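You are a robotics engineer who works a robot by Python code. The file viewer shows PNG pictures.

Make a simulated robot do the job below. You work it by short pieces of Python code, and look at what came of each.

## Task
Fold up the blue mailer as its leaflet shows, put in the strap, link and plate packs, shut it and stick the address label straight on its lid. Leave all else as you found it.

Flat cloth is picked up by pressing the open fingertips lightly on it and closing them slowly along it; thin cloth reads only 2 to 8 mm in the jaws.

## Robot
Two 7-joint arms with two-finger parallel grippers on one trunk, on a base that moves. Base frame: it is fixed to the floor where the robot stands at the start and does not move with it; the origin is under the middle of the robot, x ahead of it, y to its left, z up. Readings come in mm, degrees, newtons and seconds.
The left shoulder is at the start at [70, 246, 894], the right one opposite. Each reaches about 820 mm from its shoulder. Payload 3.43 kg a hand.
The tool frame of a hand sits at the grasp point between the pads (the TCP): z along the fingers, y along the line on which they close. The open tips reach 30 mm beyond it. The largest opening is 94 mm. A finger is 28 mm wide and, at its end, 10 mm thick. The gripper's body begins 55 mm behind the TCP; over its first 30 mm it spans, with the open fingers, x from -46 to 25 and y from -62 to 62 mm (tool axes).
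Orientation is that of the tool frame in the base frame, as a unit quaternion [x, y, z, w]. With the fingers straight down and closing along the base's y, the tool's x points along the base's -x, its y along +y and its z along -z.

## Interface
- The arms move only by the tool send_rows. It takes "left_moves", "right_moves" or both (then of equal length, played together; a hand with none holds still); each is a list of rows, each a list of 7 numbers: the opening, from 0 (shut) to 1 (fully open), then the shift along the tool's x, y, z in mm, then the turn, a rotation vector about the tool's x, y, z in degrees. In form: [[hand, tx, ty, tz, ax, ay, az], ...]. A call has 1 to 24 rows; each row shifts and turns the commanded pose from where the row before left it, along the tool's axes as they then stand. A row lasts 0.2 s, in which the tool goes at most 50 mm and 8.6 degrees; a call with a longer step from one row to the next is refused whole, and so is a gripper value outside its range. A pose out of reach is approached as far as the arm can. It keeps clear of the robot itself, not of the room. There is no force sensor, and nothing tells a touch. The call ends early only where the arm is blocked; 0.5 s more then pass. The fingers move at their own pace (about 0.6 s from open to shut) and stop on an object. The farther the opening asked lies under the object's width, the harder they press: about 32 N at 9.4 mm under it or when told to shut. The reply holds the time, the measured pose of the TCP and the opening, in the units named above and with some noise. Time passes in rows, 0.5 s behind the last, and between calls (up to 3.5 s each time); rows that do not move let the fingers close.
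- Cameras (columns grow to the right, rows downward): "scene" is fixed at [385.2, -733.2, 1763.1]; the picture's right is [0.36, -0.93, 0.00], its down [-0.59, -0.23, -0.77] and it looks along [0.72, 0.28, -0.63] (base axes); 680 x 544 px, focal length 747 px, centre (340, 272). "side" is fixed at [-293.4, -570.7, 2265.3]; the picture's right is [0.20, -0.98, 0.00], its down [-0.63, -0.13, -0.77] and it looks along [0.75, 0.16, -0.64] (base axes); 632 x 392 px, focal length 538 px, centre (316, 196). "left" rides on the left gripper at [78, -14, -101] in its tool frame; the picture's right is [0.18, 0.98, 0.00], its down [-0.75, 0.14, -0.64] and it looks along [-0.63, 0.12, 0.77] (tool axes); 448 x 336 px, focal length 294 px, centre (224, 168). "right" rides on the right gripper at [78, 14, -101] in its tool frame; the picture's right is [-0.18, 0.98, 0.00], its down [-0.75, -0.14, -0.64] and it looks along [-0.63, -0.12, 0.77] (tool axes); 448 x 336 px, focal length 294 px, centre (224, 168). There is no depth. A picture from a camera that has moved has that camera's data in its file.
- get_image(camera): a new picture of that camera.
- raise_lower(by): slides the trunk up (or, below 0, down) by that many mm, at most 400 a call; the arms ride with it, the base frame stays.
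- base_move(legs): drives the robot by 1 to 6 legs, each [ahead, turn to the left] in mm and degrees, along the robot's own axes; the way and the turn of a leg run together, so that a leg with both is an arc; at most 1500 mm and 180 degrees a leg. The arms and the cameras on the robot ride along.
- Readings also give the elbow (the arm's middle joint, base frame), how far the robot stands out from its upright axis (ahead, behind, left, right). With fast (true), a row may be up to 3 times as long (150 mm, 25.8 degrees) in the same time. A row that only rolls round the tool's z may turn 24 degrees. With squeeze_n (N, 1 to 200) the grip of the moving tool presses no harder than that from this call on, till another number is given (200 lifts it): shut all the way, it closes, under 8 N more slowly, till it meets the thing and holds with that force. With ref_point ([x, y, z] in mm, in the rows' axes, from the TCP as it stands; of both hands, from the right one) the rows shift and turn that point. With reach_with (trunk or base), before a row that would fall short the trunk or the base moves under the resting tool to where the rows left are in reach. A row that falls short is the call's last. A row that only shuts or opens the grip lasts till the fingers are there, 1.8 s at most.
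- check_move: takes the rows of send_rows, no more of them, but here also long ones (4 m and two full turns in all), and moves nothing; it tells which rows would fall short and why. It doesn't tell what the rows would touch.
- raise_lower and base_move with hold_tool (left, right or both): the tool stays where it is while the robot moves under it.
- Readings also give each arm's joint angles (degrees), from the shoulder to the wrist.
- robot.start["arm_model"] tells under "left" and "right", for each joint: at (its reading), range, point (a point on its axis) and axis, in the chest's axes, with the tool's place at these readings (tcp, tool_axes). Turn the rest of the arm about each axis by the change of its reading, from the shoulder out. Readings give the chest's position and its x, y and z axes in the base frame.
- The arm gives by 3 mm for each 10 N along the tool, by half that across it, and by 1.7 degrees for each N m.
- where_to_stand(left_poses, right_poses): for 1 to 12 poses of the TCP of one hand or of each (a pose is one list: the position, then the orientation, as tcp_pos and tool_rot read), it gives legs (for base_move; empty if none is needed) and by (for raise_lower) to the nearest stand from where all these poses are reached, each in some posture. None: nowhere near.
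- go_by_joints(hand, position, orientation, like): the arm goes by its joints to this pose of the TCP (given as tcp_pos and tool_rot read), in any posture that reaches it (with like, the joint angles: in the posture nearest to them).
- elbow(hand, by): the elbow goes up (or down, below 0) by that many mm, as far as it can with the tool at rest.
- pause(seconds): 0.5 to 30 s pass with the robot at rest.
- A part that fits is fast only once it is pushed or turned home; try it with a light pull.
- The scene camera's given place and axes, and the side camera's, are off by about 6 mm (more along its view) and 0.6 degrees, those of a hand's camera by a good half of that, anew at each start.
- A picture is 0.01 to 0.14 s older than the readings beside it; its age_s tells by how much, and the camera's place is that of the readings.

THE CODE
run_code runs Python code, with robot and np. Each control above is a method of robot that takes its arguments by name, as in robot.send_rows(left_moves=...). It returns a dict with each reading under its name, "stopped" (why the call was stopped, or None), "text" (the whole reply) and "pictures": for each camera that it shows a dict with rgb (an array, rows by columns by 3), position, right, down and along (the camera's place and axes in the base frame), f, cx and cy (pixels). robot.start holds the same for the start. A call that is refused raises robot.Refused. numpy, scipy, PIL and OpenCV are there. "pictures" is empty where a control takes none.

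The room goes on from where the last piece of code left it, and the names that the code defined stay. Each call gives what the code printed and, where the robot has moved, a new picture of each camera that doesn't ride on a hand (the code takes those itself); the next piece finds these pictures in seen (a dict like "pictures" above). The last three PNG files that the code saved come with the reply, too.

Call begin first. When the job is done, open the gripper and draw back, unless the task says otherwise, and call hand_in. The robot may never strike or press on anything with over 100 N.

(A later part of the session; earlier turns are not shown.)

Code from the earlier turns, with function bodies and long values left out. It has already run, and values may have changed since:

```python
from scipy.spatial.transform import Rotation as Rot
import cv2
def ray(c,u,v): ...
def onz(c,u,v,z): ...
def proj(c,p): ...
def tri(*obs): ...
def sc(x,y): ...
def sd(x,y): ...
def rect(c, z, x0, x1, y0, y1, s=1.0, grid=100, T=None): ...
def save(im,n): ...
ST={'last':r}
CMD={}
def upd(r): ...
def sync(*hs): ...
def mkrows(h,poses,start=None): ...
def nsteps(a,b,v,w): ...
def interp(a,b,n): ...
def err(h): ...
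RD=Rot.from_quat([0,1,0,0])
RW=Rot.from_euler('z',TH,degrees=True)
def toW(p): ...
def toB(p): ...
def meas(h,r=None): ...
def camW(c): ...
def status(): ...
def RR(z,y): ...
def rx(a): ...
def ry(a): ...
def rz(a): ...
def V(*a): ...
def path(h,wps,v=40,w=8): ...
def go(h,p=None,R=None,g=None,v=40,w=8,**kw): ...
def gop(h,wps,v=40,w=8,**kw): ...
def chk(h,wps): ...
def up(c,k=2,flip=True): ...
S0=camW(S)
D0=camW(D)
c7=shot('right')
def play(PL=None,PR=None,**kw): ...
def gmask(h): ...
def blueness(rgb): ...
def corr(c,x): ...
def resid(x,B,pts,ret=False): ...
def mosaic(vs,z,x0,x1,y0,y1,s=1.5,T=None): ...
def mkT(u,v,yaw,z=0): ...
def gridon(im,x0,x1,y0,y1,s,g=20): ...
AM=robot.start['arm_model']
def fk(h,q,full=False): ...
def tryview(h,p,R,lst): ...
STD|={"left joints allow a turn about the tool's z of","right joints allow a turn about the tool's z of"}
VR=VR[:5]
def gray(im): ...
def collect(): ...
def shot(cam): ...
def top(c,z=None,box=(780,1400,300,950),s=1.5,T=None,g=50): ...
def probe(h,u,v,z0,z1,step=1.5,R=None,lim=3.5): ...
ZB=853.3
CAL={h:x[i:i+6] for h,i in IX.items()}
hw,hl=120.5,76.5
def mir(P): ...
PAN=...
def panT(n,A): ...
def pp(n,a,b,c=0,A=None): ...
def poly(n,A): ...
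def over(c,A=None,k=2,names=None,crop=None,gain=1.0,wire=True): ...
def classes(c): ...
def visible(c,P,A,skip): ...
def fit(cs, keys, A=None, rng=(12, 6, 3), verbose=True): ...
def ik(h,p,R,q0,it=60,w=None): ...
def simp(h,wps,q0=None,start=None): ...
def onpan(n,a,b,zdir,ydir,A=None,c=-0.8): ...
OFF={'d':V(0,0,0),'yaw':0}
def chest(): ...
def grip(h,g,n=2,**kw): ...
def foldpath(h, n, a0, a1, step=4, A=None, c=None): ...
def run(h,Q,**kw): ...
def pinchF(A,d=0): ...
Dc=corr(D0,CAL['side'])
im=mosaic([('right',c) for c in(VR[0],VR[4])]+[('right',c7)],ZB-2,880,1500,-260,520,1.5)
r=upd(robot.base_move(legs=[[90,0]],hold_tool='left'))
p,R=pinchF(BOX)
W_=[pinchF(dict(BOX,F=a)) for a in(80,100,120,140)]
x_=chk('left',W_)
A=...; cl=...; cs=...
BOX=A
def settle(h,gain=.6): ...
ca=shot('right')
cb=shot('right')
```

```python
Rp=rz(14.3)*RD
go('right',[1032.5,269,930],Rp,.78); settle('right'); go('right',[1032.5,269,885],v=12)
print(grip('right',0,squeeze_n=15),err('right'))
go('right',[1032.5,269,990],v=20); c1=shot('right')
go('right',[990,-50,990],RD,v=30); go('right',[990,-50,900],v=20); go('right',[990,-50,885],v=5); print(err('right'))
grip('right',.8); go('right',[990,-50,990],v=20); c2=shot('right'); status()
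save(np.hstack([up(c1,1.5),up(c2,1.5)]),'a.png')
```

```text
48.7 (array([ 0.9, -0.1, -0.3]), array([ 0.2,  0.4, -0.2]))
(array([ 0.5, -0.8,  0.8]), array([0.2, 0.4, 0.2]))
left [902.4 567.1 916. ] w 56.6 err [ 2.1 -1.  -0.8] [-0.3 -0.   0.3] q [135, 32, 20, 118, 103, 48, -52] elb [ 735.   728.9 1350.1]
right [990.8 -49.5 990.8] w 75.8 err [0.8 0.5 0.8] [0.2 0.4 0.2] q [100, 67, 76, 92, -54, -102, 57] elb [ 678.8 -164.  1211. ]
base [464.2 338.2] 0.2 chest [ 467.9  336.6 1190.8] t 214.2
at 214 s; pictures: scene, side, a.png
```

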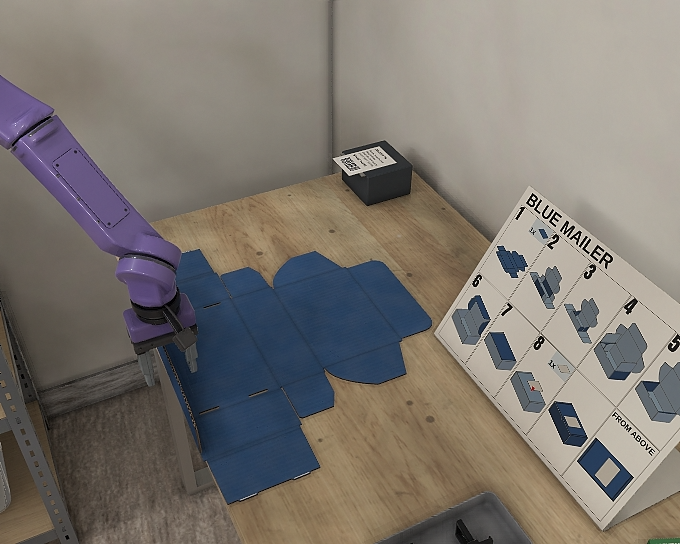

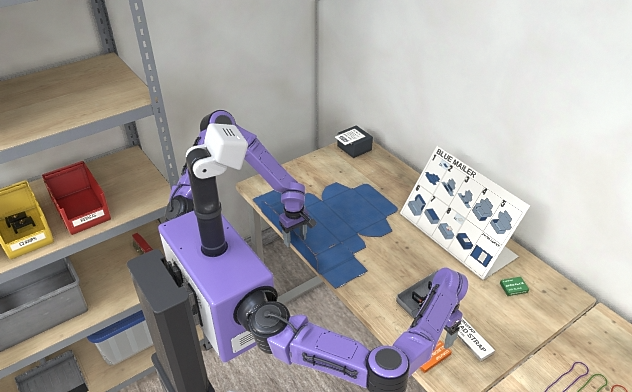

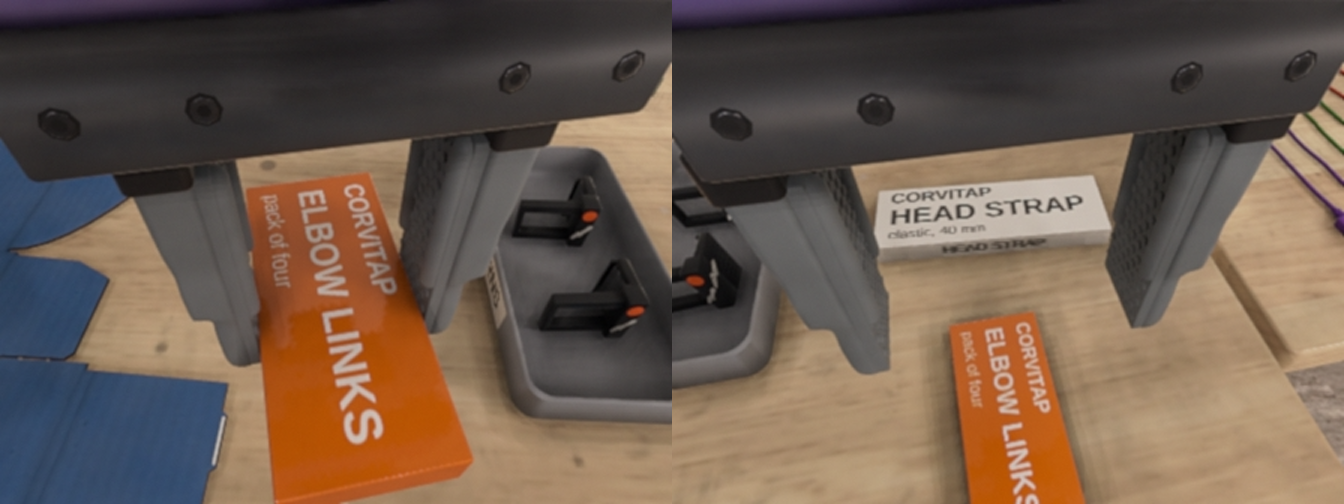

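```python
p,R=pinchF(BOX); go('left',p,R,.4,v=10,w=5); settle('left'); print(grip('left',0),err('left'))
BOX.update(u=955,v=615); go('left',*pinchF(BOX),v=12)
BOX.update(u=955,v=505,yaw=0); go('left',*pinchF(BOX),v=12); print(err('left'))
grip('left',.6); go('left',CMD['left'][0]+V(0,0,110),v=20)
cs=shot('scene'); BOX=fit([cs],['u','v','yaw']); save(over(cs,BOX,2,crop=(80,200,460,544)),'b.png')
probe('right',990,60,886,872,R=rz(90)*RD)
go('right',[990,60,1000],v=20); go('right',[900,150,1050],rz(60)*RD)
status()
```

```text
7.0 (array([ 0.5,  0.7, -0.8]), array([-0.2, -0.2, -0. ]))
(array([ 0.8, -0.2, -2.4]), array([-0.2,  0.4,  0.2]))
fit n 167 med 0.35 {'u': (955.4, 0.2), 'v': (504.3, 0.5), 'yaw': (0.3, 0.1)}
right 990 60 [(884.5, 886.0), (883.0, 885.8), (881.5, 883.0), (880.0, 881.7), (878.5, 880.6), (877.0, 880.6), (875.5, 880.6)]
left [ 876.9  458.8 1026.4] w 56.6 err [-1.3 -1.2 -0.4] [-0.2  0.1 -0.2] q [144, 25, 38, 120, 112, 63, -49] elb [ 715.4  688.3 1397.8]
right [ 898.6  149.  1050.6] w 75.6 err [-1.4 -1.   0.6] [ 0.2  0.  -0.1] q [107, 56, 79, 119, -46, -107, 37] elb [ 715.9 -136.3 1243. ]
base [464.2 338.2] 0.2 chest [ 467.   335.9 1195.6] t 233.9
at 234 s; pictures: scene, side, b.png
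```

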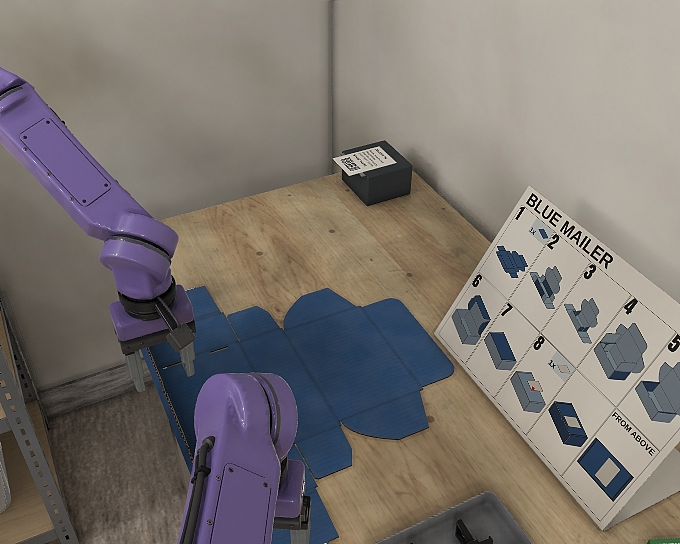

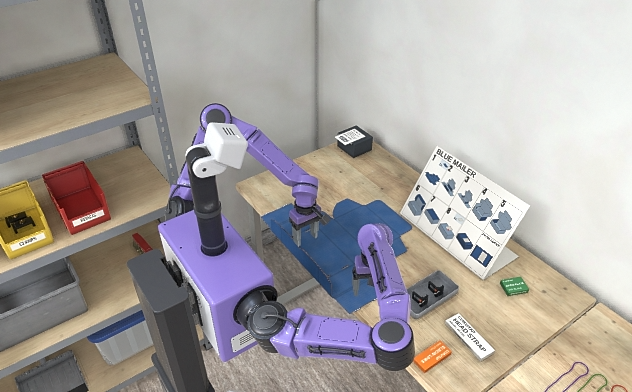

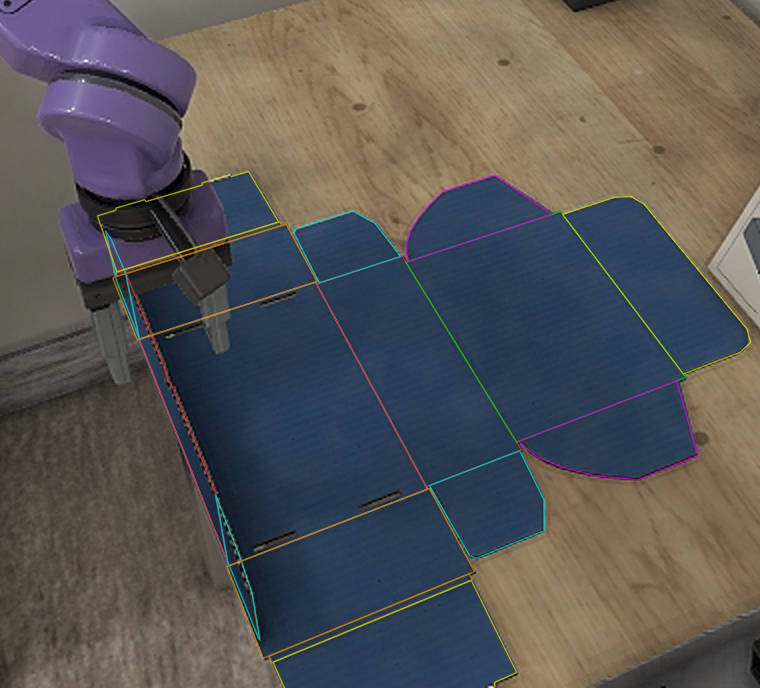

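```python
ZT=850.6
def dense(W_,v=25,w=7):
    out=[W_[0][:2]]
    for a,b in zip(W_,W_[1:]):
        a=(np.array(a[0],float),a[1],0);b=(np.array(b[0],float),b[1],0); out+=[q[:2] for q in interp(a,b,nsteps(a,b,v,w))]
    return out
def follow(h,D_,q):
    lim=np.array(AM[h]['range'],float); mg=1e9; c,C=chest(); Q=[];zmin=1e9
    for p,R in D_:
        qn,e=ik(h,p,R,q,it=30)
        if e>5e-3 or (Q and np.abs(qn-q).max()>45): return None
        q=qn;Q.append(q); mg=min(mg,np.minimum(q-lim[:,0],lim[:,1]-q).min())
    return mg,Q
def search(h,W_,n=25,seed=0,show=4):
    rng=np.random.default_rng(seed); lim=np.array(AM[h]['range'],float); D_=dense(W_); res=[]; c,C=chest()
    for i in range(n):
        q=V(rng.uniform(60,150),rng.uniform(10,70),rng.uniform(-10,80),rng.uniform(50,120),rng.uniform(-150,150),rng.uniform(-140,140),rng.uniform(-150,150))
        q,e=ik(h,*D_[0],q,it=80)
        if e>5e-3: continue
        f_=follow(h,D_,q)
        if f_: res.append(f_)
    res.sort(key=lambda t:-t[0])
    for mg,Q in res[:show]:
        el=np.array([c+C@fk(h,q,True)[2][3] for q in Q])
        print(' margin',round(mg),'q0',np.round(Q[0]).astype(int).tolist(),'q1',np.round(Q[-1]).astype(int).tolist(),'elb z min',round(el[:,2].min()))
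    if not res: print(' none')
    return res
def tilt(A,pitch,B=0,front=None):
    # front crease keeps its u; the far end (or, once B>0, the back crease) sinks to the table
    A=dict(A); uf=A['u']-hl if front is None else front
    A.update(pitch=pitch,B=B,u=uf+hl*np.cos(np.radians(pitch))); return A
def state(s,P0=22,Bmax=100):
    A=tilt(BOX,P0*(1-s),Bmax*s); A['dz']=(hl+303*(1-s))*np.sin(np.radians(A['pitch'])); A['wL']=15*(1-s); return A
def wingp(A,ys,beta=15,d=0): 
    z=V(np.sin(np.radians(beta)),-np.cos(np.radians(beta)),0); q=V(248,166,0)-z*d
    return onpan('wL',q[0],q[1],z,(0,0,ys),A,c=-1.4)
for du,dz in((130,-90),):
    OFF['d']=V(du,0,dz)
    for ys in(1,-1):
        W_=[wingp(state(0),ys,d=70)]+[wingp(state(s),ys) for s in np.linspace(0,1,5)]+[wingp(dict(BOX,B=b,wL=-10),ys) for b in(120,140)]
        print(du,dz,ys,W_[1][0],'tool x',W_[1][1].apply([1,0,0])); search('left',W_)
    for ys in(1,-1):
        print('right',ys); search('right',[onpan('F',-138,-40,(1,0,0),(0,0,ys),A_) for A_ in(BOX,state(0),BOX)],n=12)
OFF['d']=V(0,0,0)
```

```text
130 -90 1 [1184.   669.8  914.9] tool x [ 0.9  0.3 -0.3]
 none
130 -90 -1 [1184.   669.8  914.9] tool x [-0.9 -0.3  0.3]
 margin 38 q0 [109, 47, 19, 50, 65, -109, 23] q1 [131, 104, 33, 106, 29, -124, -110] elb z min 1052
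 margin 38 q0 [104, 53, 34, 50, 52, -106, 26] q1 [107, 99, 51, 106, 33, -122, -117] elb z min 1082
 margin 38 q0 [98, 57, 49, 50, 40, -105, 30] q1 [90, 97, 67, 106, 34, -121, -119] elb z min 1094
 margin 38 q0 [97, 57, 53, 50, 38, -105, 30] q1 [86, 97, 70, 106, 34, -121, -120] elb z min 1094
right 1
 margin 17 q0 [82, -3, 94, 104, 44, 119, -23] q1 [82, -3, 94, 104, 44, 119, -23] elb z min 1069
 margin 17 q0 [114, -6, 76, 104, -46, -82, -143] q1 [114, -6, 76, 104, -46, -81, -143] elb z min 1213
 margin 16 q0 [79, -4, 96, 104, 39, 123, -26] q1 [79, -4, 96, 104, 39, 123, -26] elb z min 1055
 margin 14 q0 [122, -9, 71, 105, 99, 73, -10] q1 [123, -9, 71, 104, 100, 72, -10] elb z min 1248
right -1
 margin 11 q0 [131, -12, 67, 104, -33, -65, 22] q1 [131, -12, 67, 104, -32, -65, 22] elb z min 1279
 margin 9 q0 [135, -14, 65, 104, -28, -61, 18] q1 [136, -14, 65, 104, -28, -61, 18] elb z min 1292
 margin 8 q0 [136, -14, 64, 104, 121, 60, 164] q1 [136, -14, 64, 104, 121, 60, 164] elb z min 1295
 margin 4 q0 [146, -19, 60, 104, -14, -54, 5] q1 [146, -19, 60, 104, -13, -54, 4] elb z min 1317
at 234 s; pictures: none, as the robot has not moved
```

```python
def gbj(h,p,R,like=None):
    a=dict(hand=h,position=toB(p).tolist(),orientation=(RW*R).as_quat().tolist())
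    if like is not None: a['like']=[float(t) for t in like]
    r=upd(robot.go_by_joints(**a)); 
    ex={k:v for k,v in r.items() if k not in STD}
    if r['stopped'] or ex: print(r['stopped'],ex)
    sync(h); return r
go('left',[900,720,1180]); go('right',[860,200,1170],rz(70)*RD)
r=upd(robot.base_move(legs=[[130,0]])); print(r['stopped']); sync()
r=upd(robot.raise_lower(by=-90)); sync(); status()
pw,Rw=wingp(state(0),-1,d=70)
q,e=ik('left',pw+V(-30,20,110),Rw,[104,53,34,50,52,-106,26]); print(q,e)
gbj('left',pw+V(-30,20,110),Rw,q)
def pinchFR(A,d=0): return onpan('F',-138-d,-50,(1,0,0),(0,0,-1),A,c=-1.4)
p,R=pinchFR(BOX,80); print(chk('right',[(p+V(0,0,40),R),(p,R),pinchFR(BOX),pinchFR(state(0))])['text'])
gop('right',[(p+V(0,0,40),R,.5),(p,R)]); settle('right'); status()
save(np.hstack([over(shot('left')),over(shot('right'))]),'a.png')
```

```text
None
left [1034.3  720.2 1090.1] w 56.6 err [0. 0. 0.] [0. 0. 0.] q [166, 65, 29, 104, 77, 120, -106] elb [ 724.1  840.  1230.7]
right [ 993.3  197.7 1083.3] w 75.6 err [0. 0. 0.] [0. 0. 0.] q [124, 47, 83, 116, -21, -118, 39] elb [ 849.5 -101.8 1223.3]
base [597.  336.6] 0.3 chest [ 598.   337.  1102.2] t 241.0
[ 128.1   62.    29.3   61.5   43.  -108.4   39.4] 6.416783671374106e-05
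every row is in reach
left [1143.6  756.4 1048. ] w 56.6 err [0. 0. 0.] [ 0.  -0.1 -0.1] q [129, 62, 28, 62, 44, -109, 39] elb [ 801.   830.1 1173.2]
right [878.5 453.7 994.2] w 47.2 err [-0.7 -0.3 -0.6] [ 0.1 -0.1  0. ] q [115, -1, 87, 105, -36, -97, 42] elb [ 929.1  125.1 1226. ]
base [597.  336.6] 0.3 chest [ 598.4  337.4 1102.1] t 248.8
at 249 s; pictures: scene, side, a.png
```

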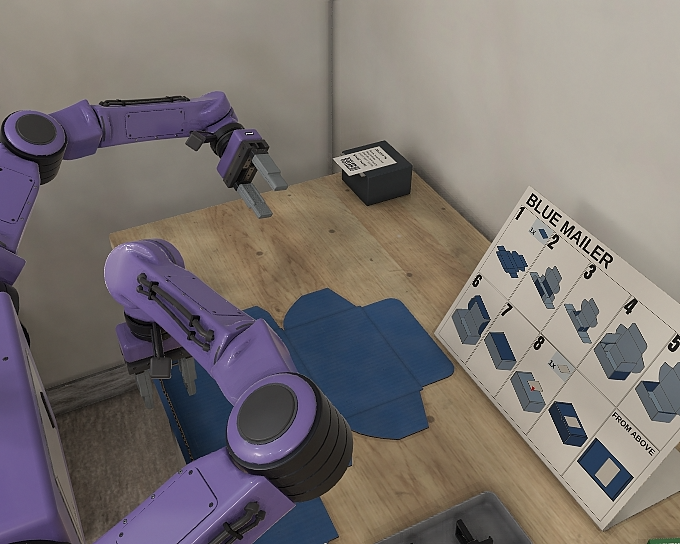

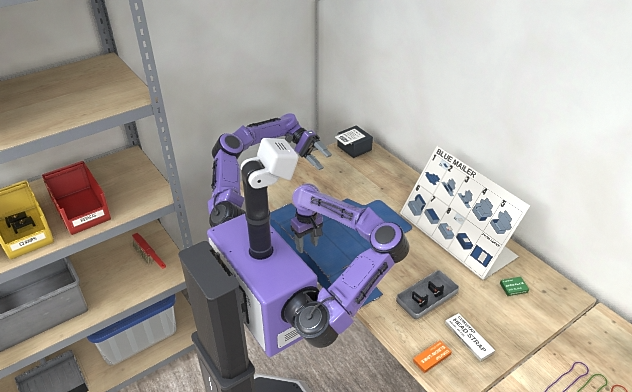

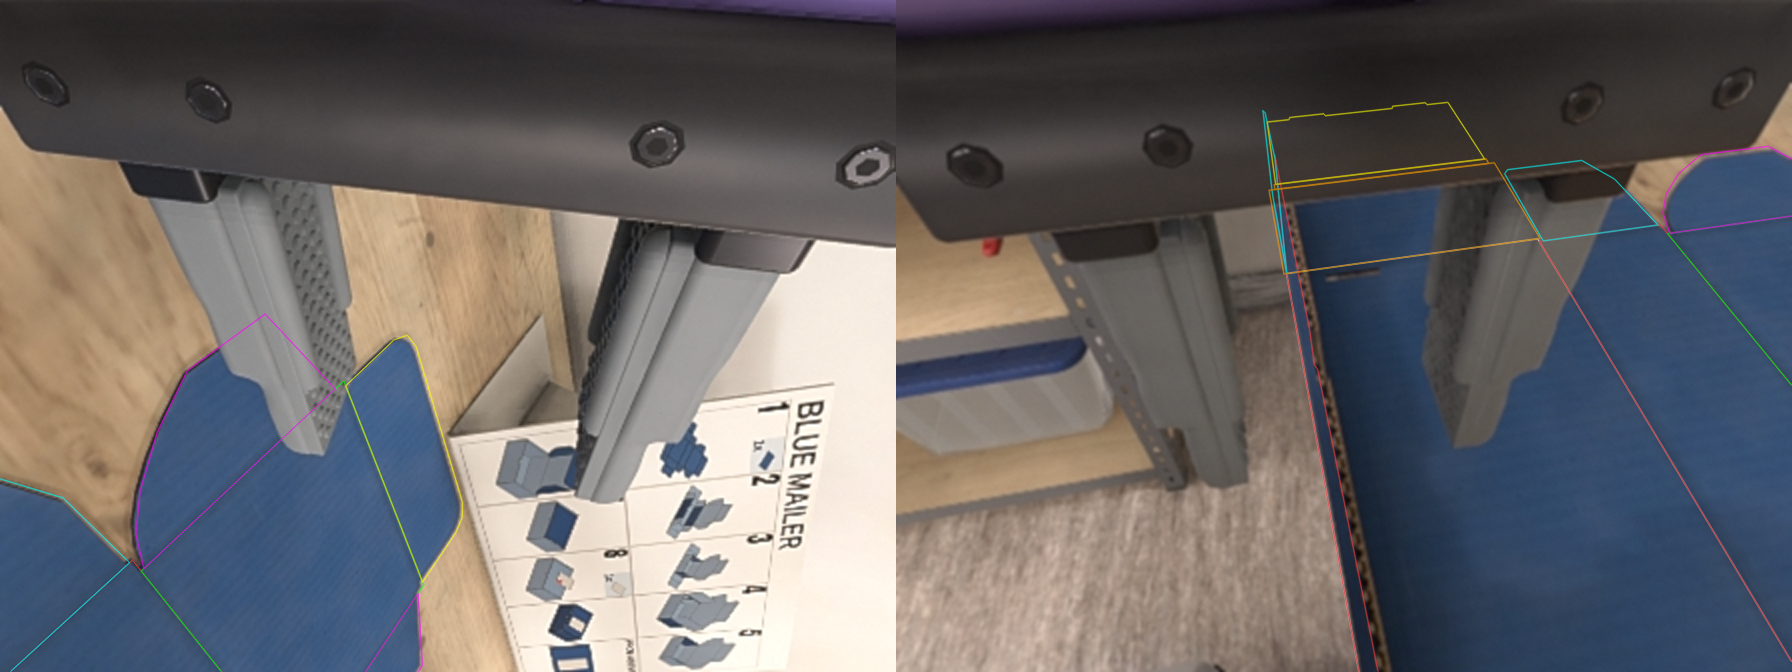

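```python
BOX['F']=91.5
go('right',*pinchFR(BOX),v=15); print(grip('right',0,squeeze_n=200),err('right'))
Q=[(*pinchFR(state(0,P0)),0) for P0 in np.linspace(0,22,13)[1:]]
run('right',Q); status()
go('left',pw+V(0,10,20),Rw,.6,v=20)
cs=shot('scene');cl=shot('left');cd=shot('side')
A=dict(state(0),wL=0)
save(np.hstack([over(cl,A),over(shot('right'),A)]),'a.png'); save(over(cs,A,2,crop=(80,150,480,544)),'b.png')
```

```text
6.9 (array([-0.9,  1.1, -1.7]), array([ 0., -0.,  0.]))
left [1143.6  756.4 1048. ] w 56.6 err [0. 0. 0.] [ 0.  -0.1 -0.1] q [129, 62, 28, 62, 44, -109, 39] elb [ 803.4  829.  1174.6]
right [ 902.6  453.5 1080.8] w 6.9 err [ 0.2 -0.5 -0.3] [-0.   0.  -0.1] q [115, 0, 91, 85, -3, -116, 36] elb [ 929.2  122.9 1222.9]
base [597.  336.6] 0.3 chest [ 600.1  335.3 1102.1] t 254.6
at 256 s; pictures: scene, side, a.png, b.png
```

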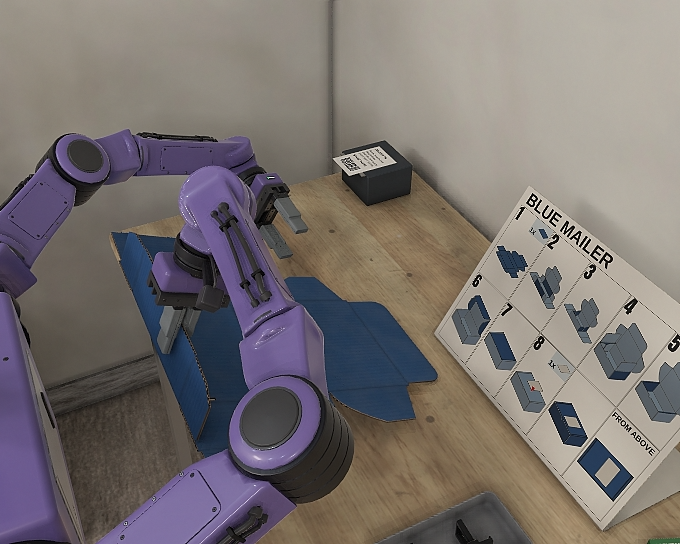

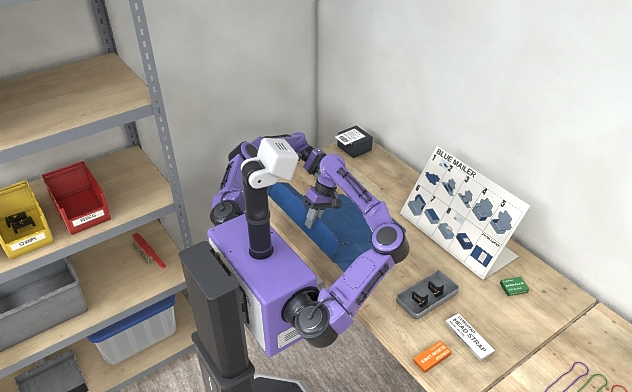

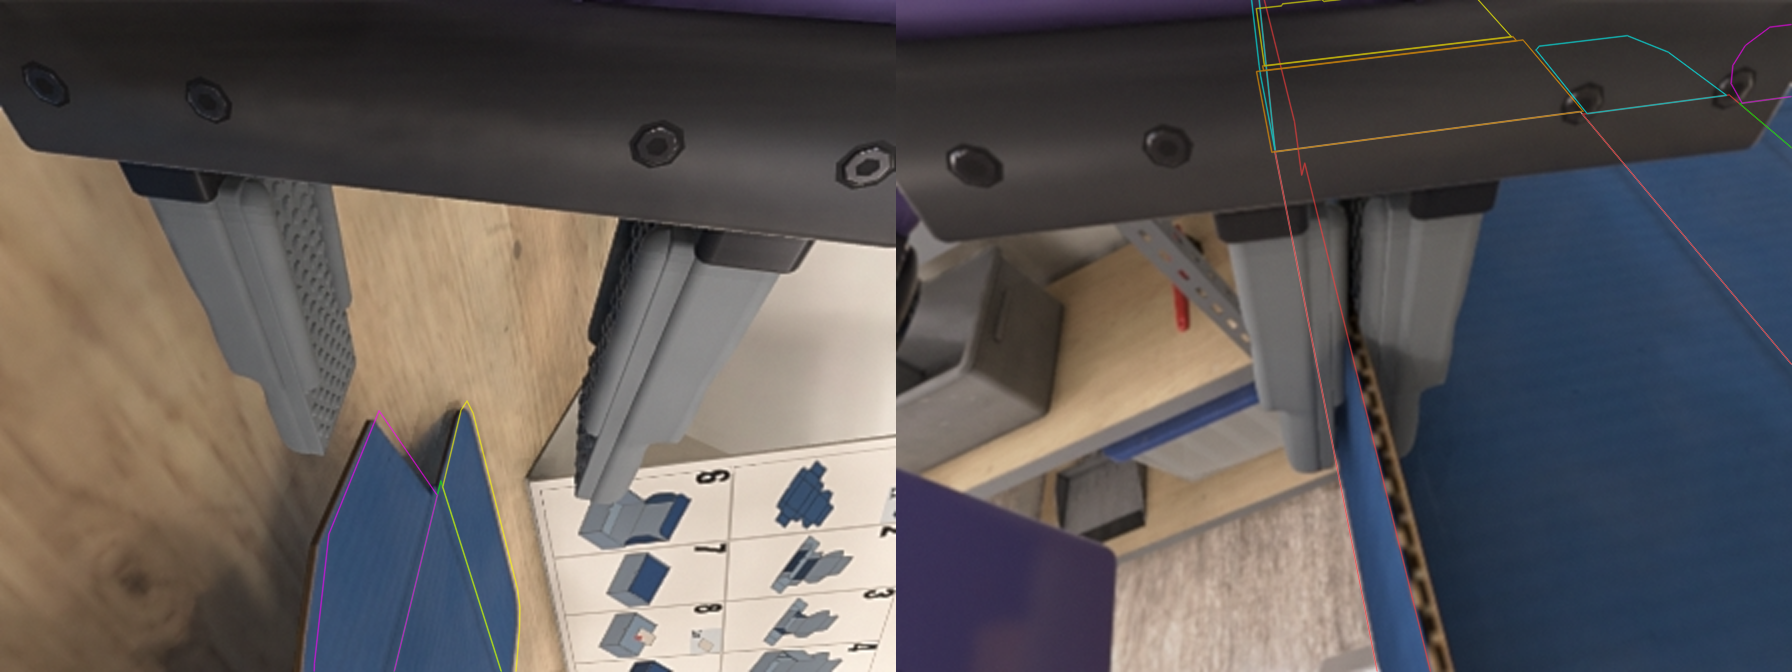

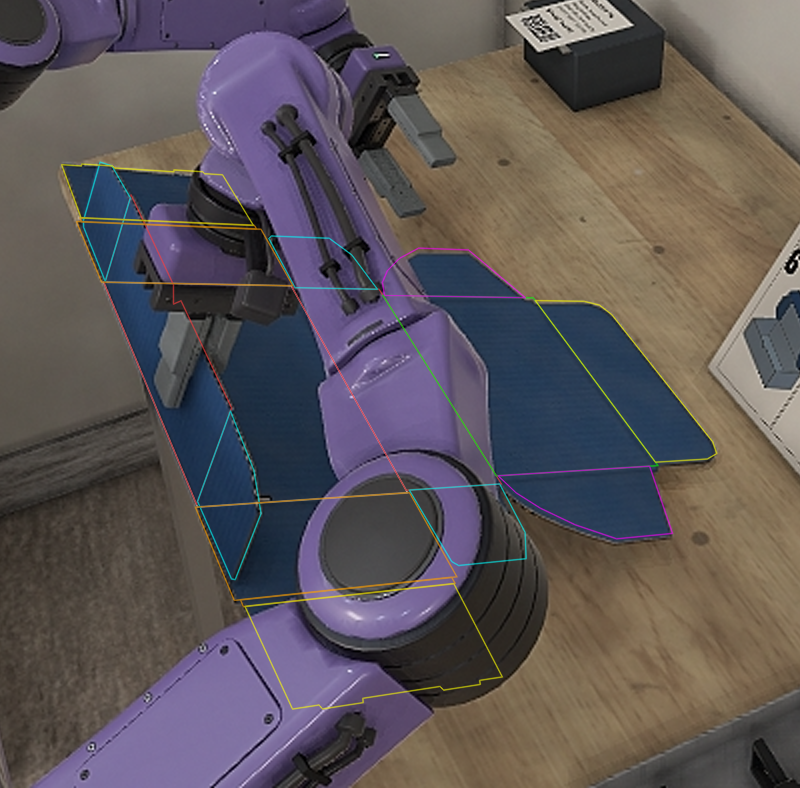

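```python
def boxpts(x0,x1,y0,y1,z0,z1,st=7):
    g=[np.linspace(a,b,max(2,int(abs(b-a)/st)+1)) for a,b in((x0,x1),(y0,y1),(z0,z1))]
    X=np.array(np.meshgrid(*g,indexing='ij')).reshape(3,-1).T
    k=np.isin(X[:,0],(x0,x1))|np.isin(X[:,1],(y0,y1))|np.isin(X[:,2],(z0,z1)); return X[k]
def handboxes(h,w):
    s=-1 if h=='left' else 1; a=w/2
    return {'f+':[(-14,14,a,a+10,6,30),(-14,14,a,a+15,-55,6)],'f-':[(-14,14,-a-10,-a,6,30),(-14,14,-a-15,-a,-55,6)],
      'body':[(-46,25,-62,62,-85,-55),(-46,30,-50,50,-115,-85),(-62,-30,-28,28,-135,-75)],'cam':[(70,108,s*14-20,s*14+20,-130,-92)]}
_HP={}
def handpts(h,w):
    k=(h,round(w))
    if k not in _HP:
        d={n:np.vstack([boxpts(*b) for b in bs]) for n,bs in handboxes(h,w).items()}
        th=np.linspace(0,2*np.pi,28,endpoint=False)
        d['wrist']=np.vstack([np.c_[r_*np.cos(th),r_*np.sin(th),np.full(28,z)] for z,r_ in[(z,44 if z>-150 else 55) for z in np.arange(-115,-240,-10)]])
        _HP[k]=d
    return _HP[k]
def pdist(n,A,X):
    Ti=np.linalg.inv(panT(n,A)); L=X@Ti[:3,:3].T+Ti[:3,3]; P2=np.array(PAN[n][2],float); a=P2;b=np.roll(P2,-1,0)
    d=b-a; t=np.clip(((L[:,None,:2]-a)*d).sum(2)/(d*d).sum(1),0,1); e=np.linalg.norm(L[:,None,:2]-a-t[...,None]*d,axis=2).min(1)
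    ins=(((a[:,1]>L[:,None,1])!=(b[:,1]>L[:,None,1]))&(L[:,None,0]<a[:,0]+(L[:,None,1]-a[:,1])*d[:,0]/(d[:,1]+1e-12))).sum(1)%2==1
    return np.hypot(np.where(ins,0,e),L[:,2]+1.4)
def clear(h,p,R,w,A,lim=12,skip=()):
    out={}
    for n,X in handpts(h,w).items():
        X=R.apply(X)+p; m=X[:,0]>895
        if m.any() and X[m,2].min()-ZT<lim: out[n+':table']=round(X[m,2].min()-ZT)
        for k in PAN:
            if n[0]=='f' and k in skip: continue
            d=pdist(k,A,X).min()
            if d<lim: out[n+':'+k]=round(d)
    return out
def drawhand(im,c,h,k,off=(0,0)):
    p,R=meas(h)
    for n,bs in handboxes(h,ST['last'][h+'_grip_width']).items():
        for b in bs:
            X=np.array([(x_,y_,z_) for x_ in b[:2] for y_ in b[2:4] for z_ in b[4:]],float); uv=((proj(c,R.apply(X)+p)-off)*k).astype(int)
            for i in range(8):
                for j in(1,2,4):
                    if i&j==0: cv2.line(im,tuple(map(int,uv[i])),tuple(map(int,uv[i|j])),(0,255,0),1)
    for q in ((proj(c,R.apply(handpts(h,50)['wrist'])+p)-off)*k).astype(int): cv2.circle(im,tuple(map(int,q)),1,(255,255,0),-1)
    return im
im=over(cs,None,4,crop=(120,130,340,380),wire=False,gain=1.5)
for h in('left','right'): drawhand(im,cs,h,4,(120,130))
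save(im,'a.png')
for s_ in np.linspace(0,1,6): print(s_,clear('left',*wingp(state(s_),-1),56 if s_==0 else 7,state(s_),15,skip=('wL',)),clear('right',*pinchFR(state(s_)),7,state(s_),15,skip=('F',)))
for b in(120,130,140): A=dict(BOX,B=b,wL=-10); print(b,clear('left',*wingp(A,-1),7,A,25,skip=('wL',)))
```

```text
0.0 {'body:table': 13} {}
0.2 {} {}
0.4 {} {}
0.6000000000000001 {} {}
0.8 {} {}
1.0 {} {}
120 {'f+:lid': 24, 'f-:lid': 24}
130 {'f+:lid': 24, 'f-:lid': 24, 'cam:table': 25, 'cam:IL': 24}
140 {'f+:lid': 24, 'f-:lid': 24, 'cam:table': 20, 'cam:IL': 19}
at 256 s; pictures: a.png
```

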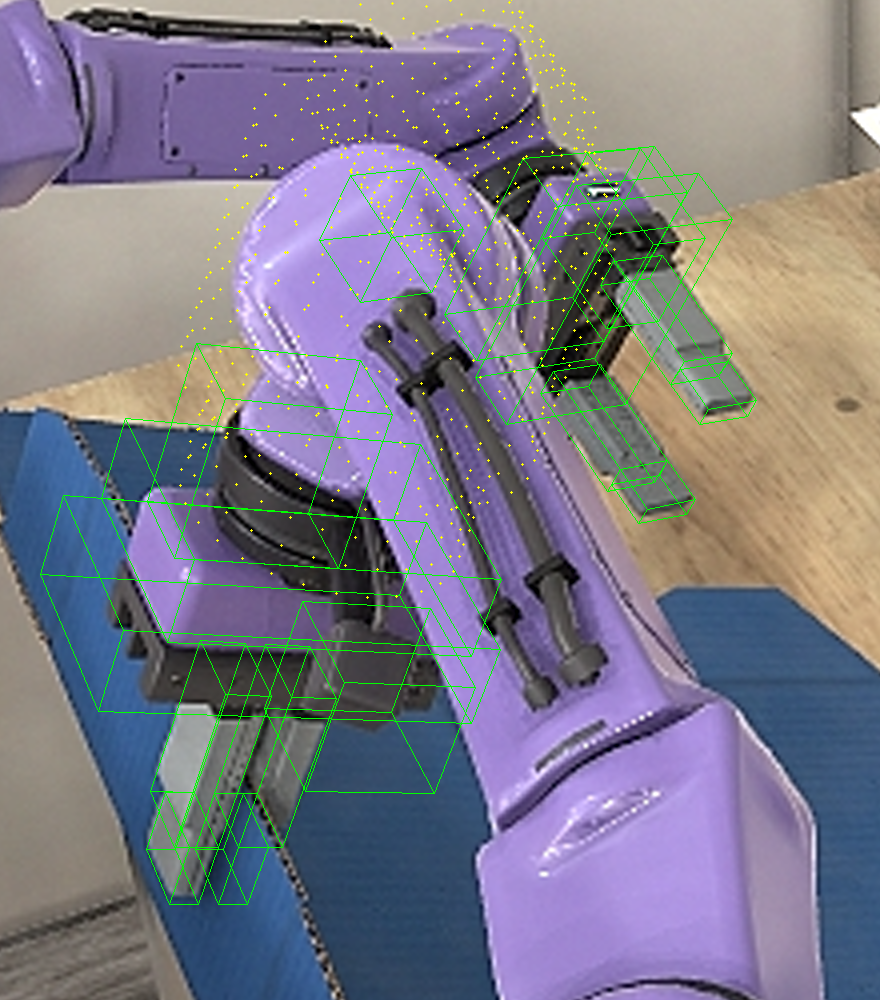

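```python
def handboxes(h,w):
    s=-1 if h=='left' else 1; a=w/2; m=max(53,a+15)
    return {'f+':[(-14,14,a,a+10,6,30),(-14,14,a,a+15,-55,6)],'f-':[(-14,14,-a-10,-a,6,30),(-14,14,-a-15,-a,-55,6)],
      'body':[(-25,25,-m,m,-70,-55),(-27,27,-52,52,-105,-70),(-50,-25,-28,28,-130,-65)],'cam':[(72,102,s*14-17,s*14+17,-124,-92),(35,80,s*10-10,s*10+10,-140,-115)]}
_HP={}
def handpts(h,w):
    k=(h,round(w))
    if k not in _HP:
        d={n:np.vstack([boxpts(*b) for b in bs]) for n,bs in handboxes(h,w).items()}
        th=np.linspace(0,2*np.pi,28,endpoint=False)
        d['wrist']=np.vstack([np.c_[r_*np.cos(th),r_*np.sin(th),np.full(28,z)] for z,r_ in[(z,40 if z>-150 else 50) for z in np.arange(-105,-240,-10)]])
        _HP[k]=d
    return _HP[k]
W_=[wingp(state(0),-1)]+[wingp(state(s_),-1) for s_ in np.linspace(0,1,5)]+[wingp(dict(BOX,B=b,wL=-10),-1) for b in(120,140)]
print(chk('left',W_)['text'])
go('left',pw,Rw,.5,v=15); settle('left'); go('left',*wingp(state(0),-1),v=12); print(err('left'))
c0=shot('left')
print(grip('left',0),err('left'))
ss=np.linspace(0,.5,15)[1:]
play(PL=[(*wingp(state(s_),-1),0) for s_ in ss],PR=[(*pinchFR(state(s_)),0) for s_ in ss]); status()
A=state(.5); cs=shot('scene')
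save(np.hstack([over(c0,dict(state(0),wL=0)),over(shot('left'),A)]),'a.png'); save(over(cs,A,2,crop=(80,150,480,544)),'b.png'); save(over(shot('right'),A),'c.png')
```

```text
every row is in reach
(array([0.6, 1. , 0.8]), array([ 0.2, -0.1, -0.1]))
2.3 (array([1.1, 1.2, 0.6]), array([-0.2, -0.2, -0.2]))
left [1161.1  673.1  995.1] w 2.2 err [3.3 2.2 0.3] [ 0.2 -0.3  0.8] q [108, 68, 45, 77, 52, -87, -43] elb [ 799.6  843.2 1123.4]
right [888.7 453.1 970.2] w 7.7 err [-2.4 -0.9 -1.5] [-0.5  1.2 -1.2] q [108, 0, 85, 99, -30, -98, 36] elb [ 945.9  120.2 1189.6]
base [597.  336.6] 0.3 chest [ 600.5  335.2 1102.3] t 263.7
at 264 s; pictures: scene, side, a.png, b.png, c.png
```

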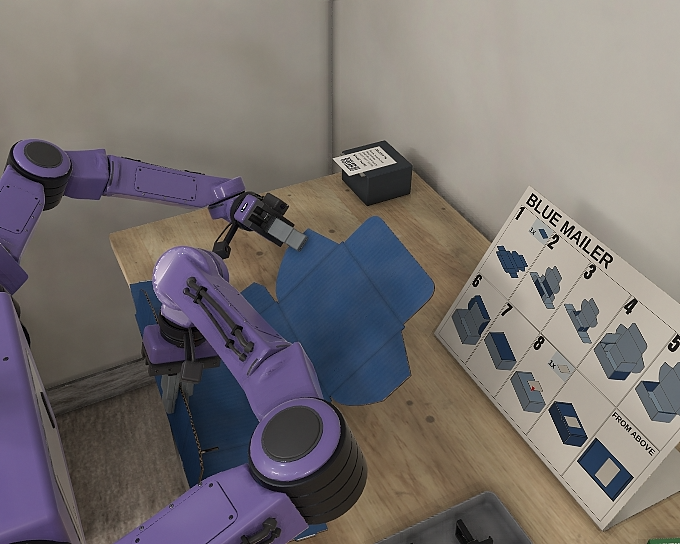

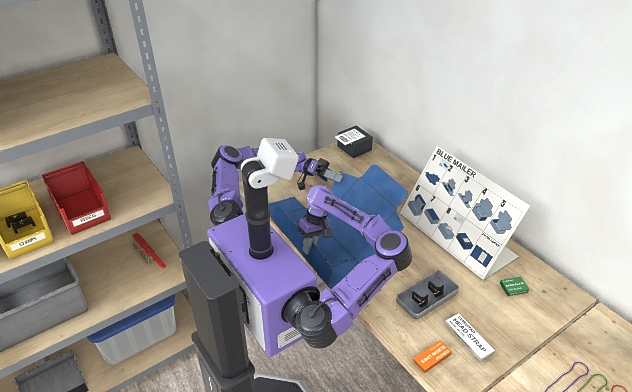

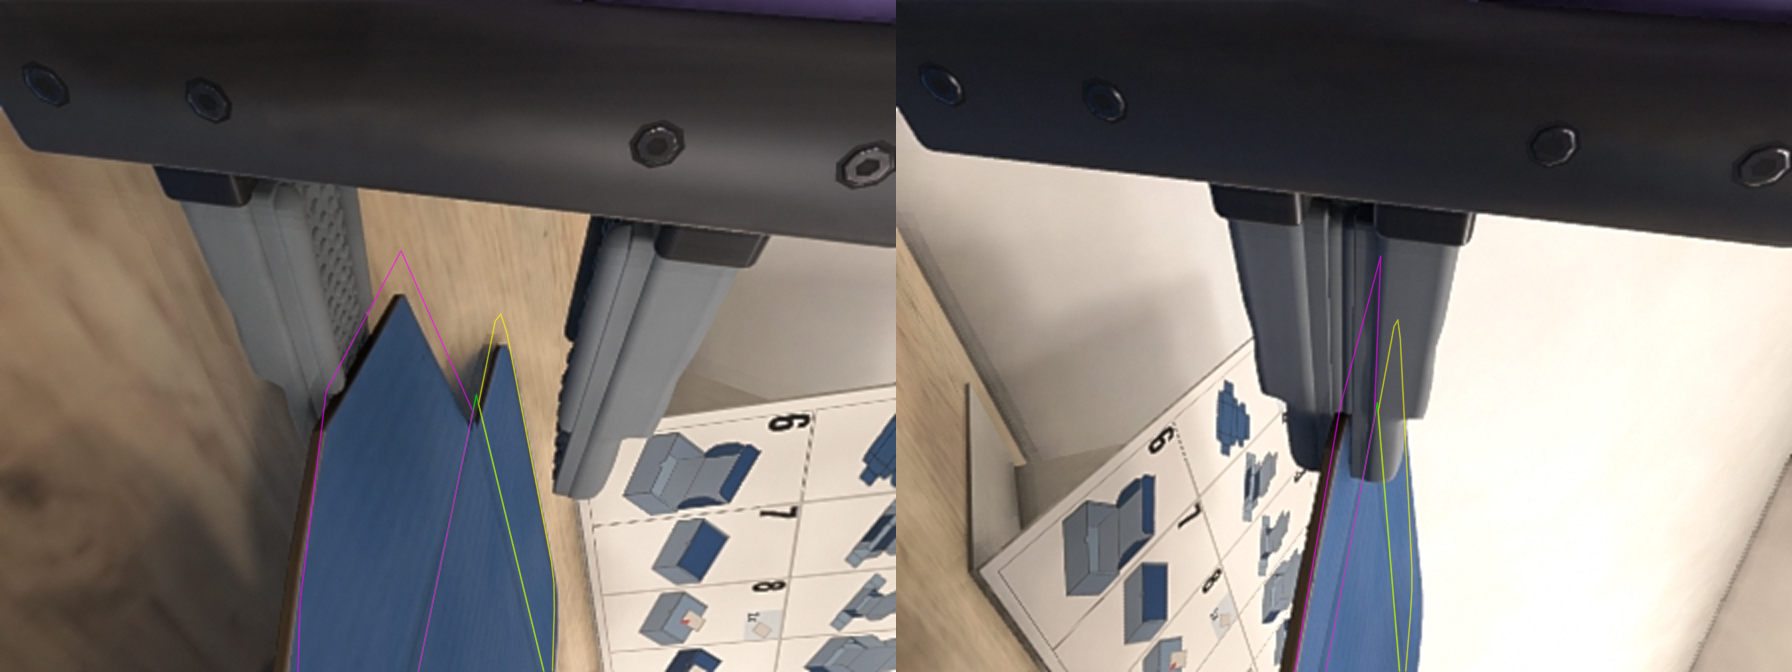

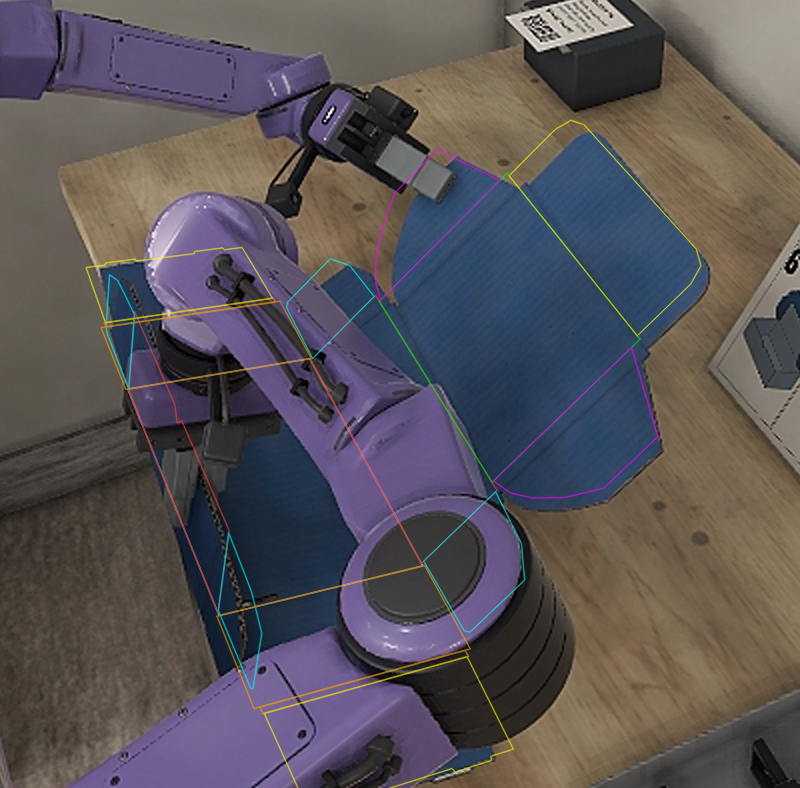

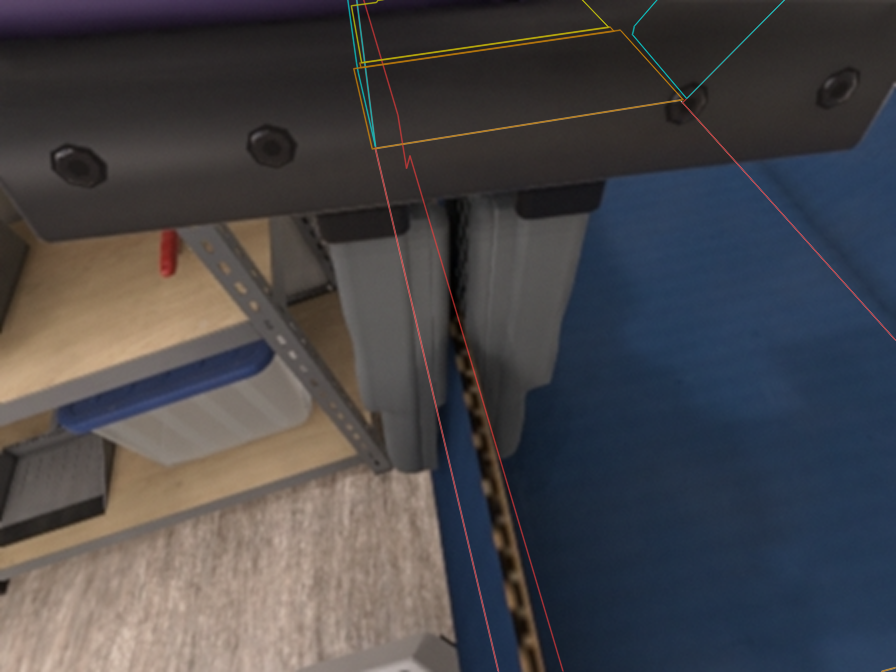

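```python
cl=shot('left');cd=shot('side');cr=shot('right');cs=shot('scene')
A=dict(state(.5),yaw=-3.5,v=BOX['v']-6,u=state(.5)['u']+4)
A=fit([cs,cd],['u','v','yaw','pitch','roll','dz','B','lid','F'],A,rng=(10,8,5,3))
A=fit([cs,cd,cl,cr],['u','v','yaw','pitch','roll','dz','B','lid','F','wL'],A,rng=(5,3,3))
save(np.hstack([over(cl,A),over(cr,A)]),'a.png'); save(over(cs,A,3,crop=(100,190,460,544),gain=1.3),'b.png');save(over(cd,A,5,crop=(240,150,430,310)),'c.png')
for h,n in(('left','wL'),('right','F')):
    p,R=meas(h);Ti=np.linalg.inv(panT(n,A)); print(h,(Ti@np.r_[p,1])[:3],np.round(Ti[:3,:3]@R.as_matrix(),3).tolist())
```

```text
fit n 236 med 0.3 {'u': (949.5, 0.5), 'v': (497.8, 1.1), 'yaw': (-2.9, 0.1), 'pitch': (8.7, 0.4), 'roll': (-1.1, 0.2), 'dz': (51.3, 1.3), 'B': (39.9, 1.2), 'lid': (8.1, 1.3), 'F': (91.5, 8.0)}
fit n 241 med 0.25 {'u': (949.5, 0.4), 'v': (497.8, 0.7), 'yaw': (-3.0, 0.1), 'pitch': (8.5, 0.4), 'roll': (-1.2, 0.2), 'dz': (51.7, 1.1), 'B': (38.2, 1.3), 'lid': (10.1, 1.5), 'F': (91.8, 8.0), 'wL': (10.7, 1.3)}
left [242.8 184.7  -0.8] [[-0.956, -0.015, 0.293], [-0.294, 0.005, -0.956], [0.012, -1.0, -0.009]]
right [-131.7  -49.     7.4] [[0.006, -0.057, 0.998], [-0.999, -0.034, 0.004], [0.034, -0.998, -0.058]]
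at 264 s; pictures: a.png, b.png, c.png
```

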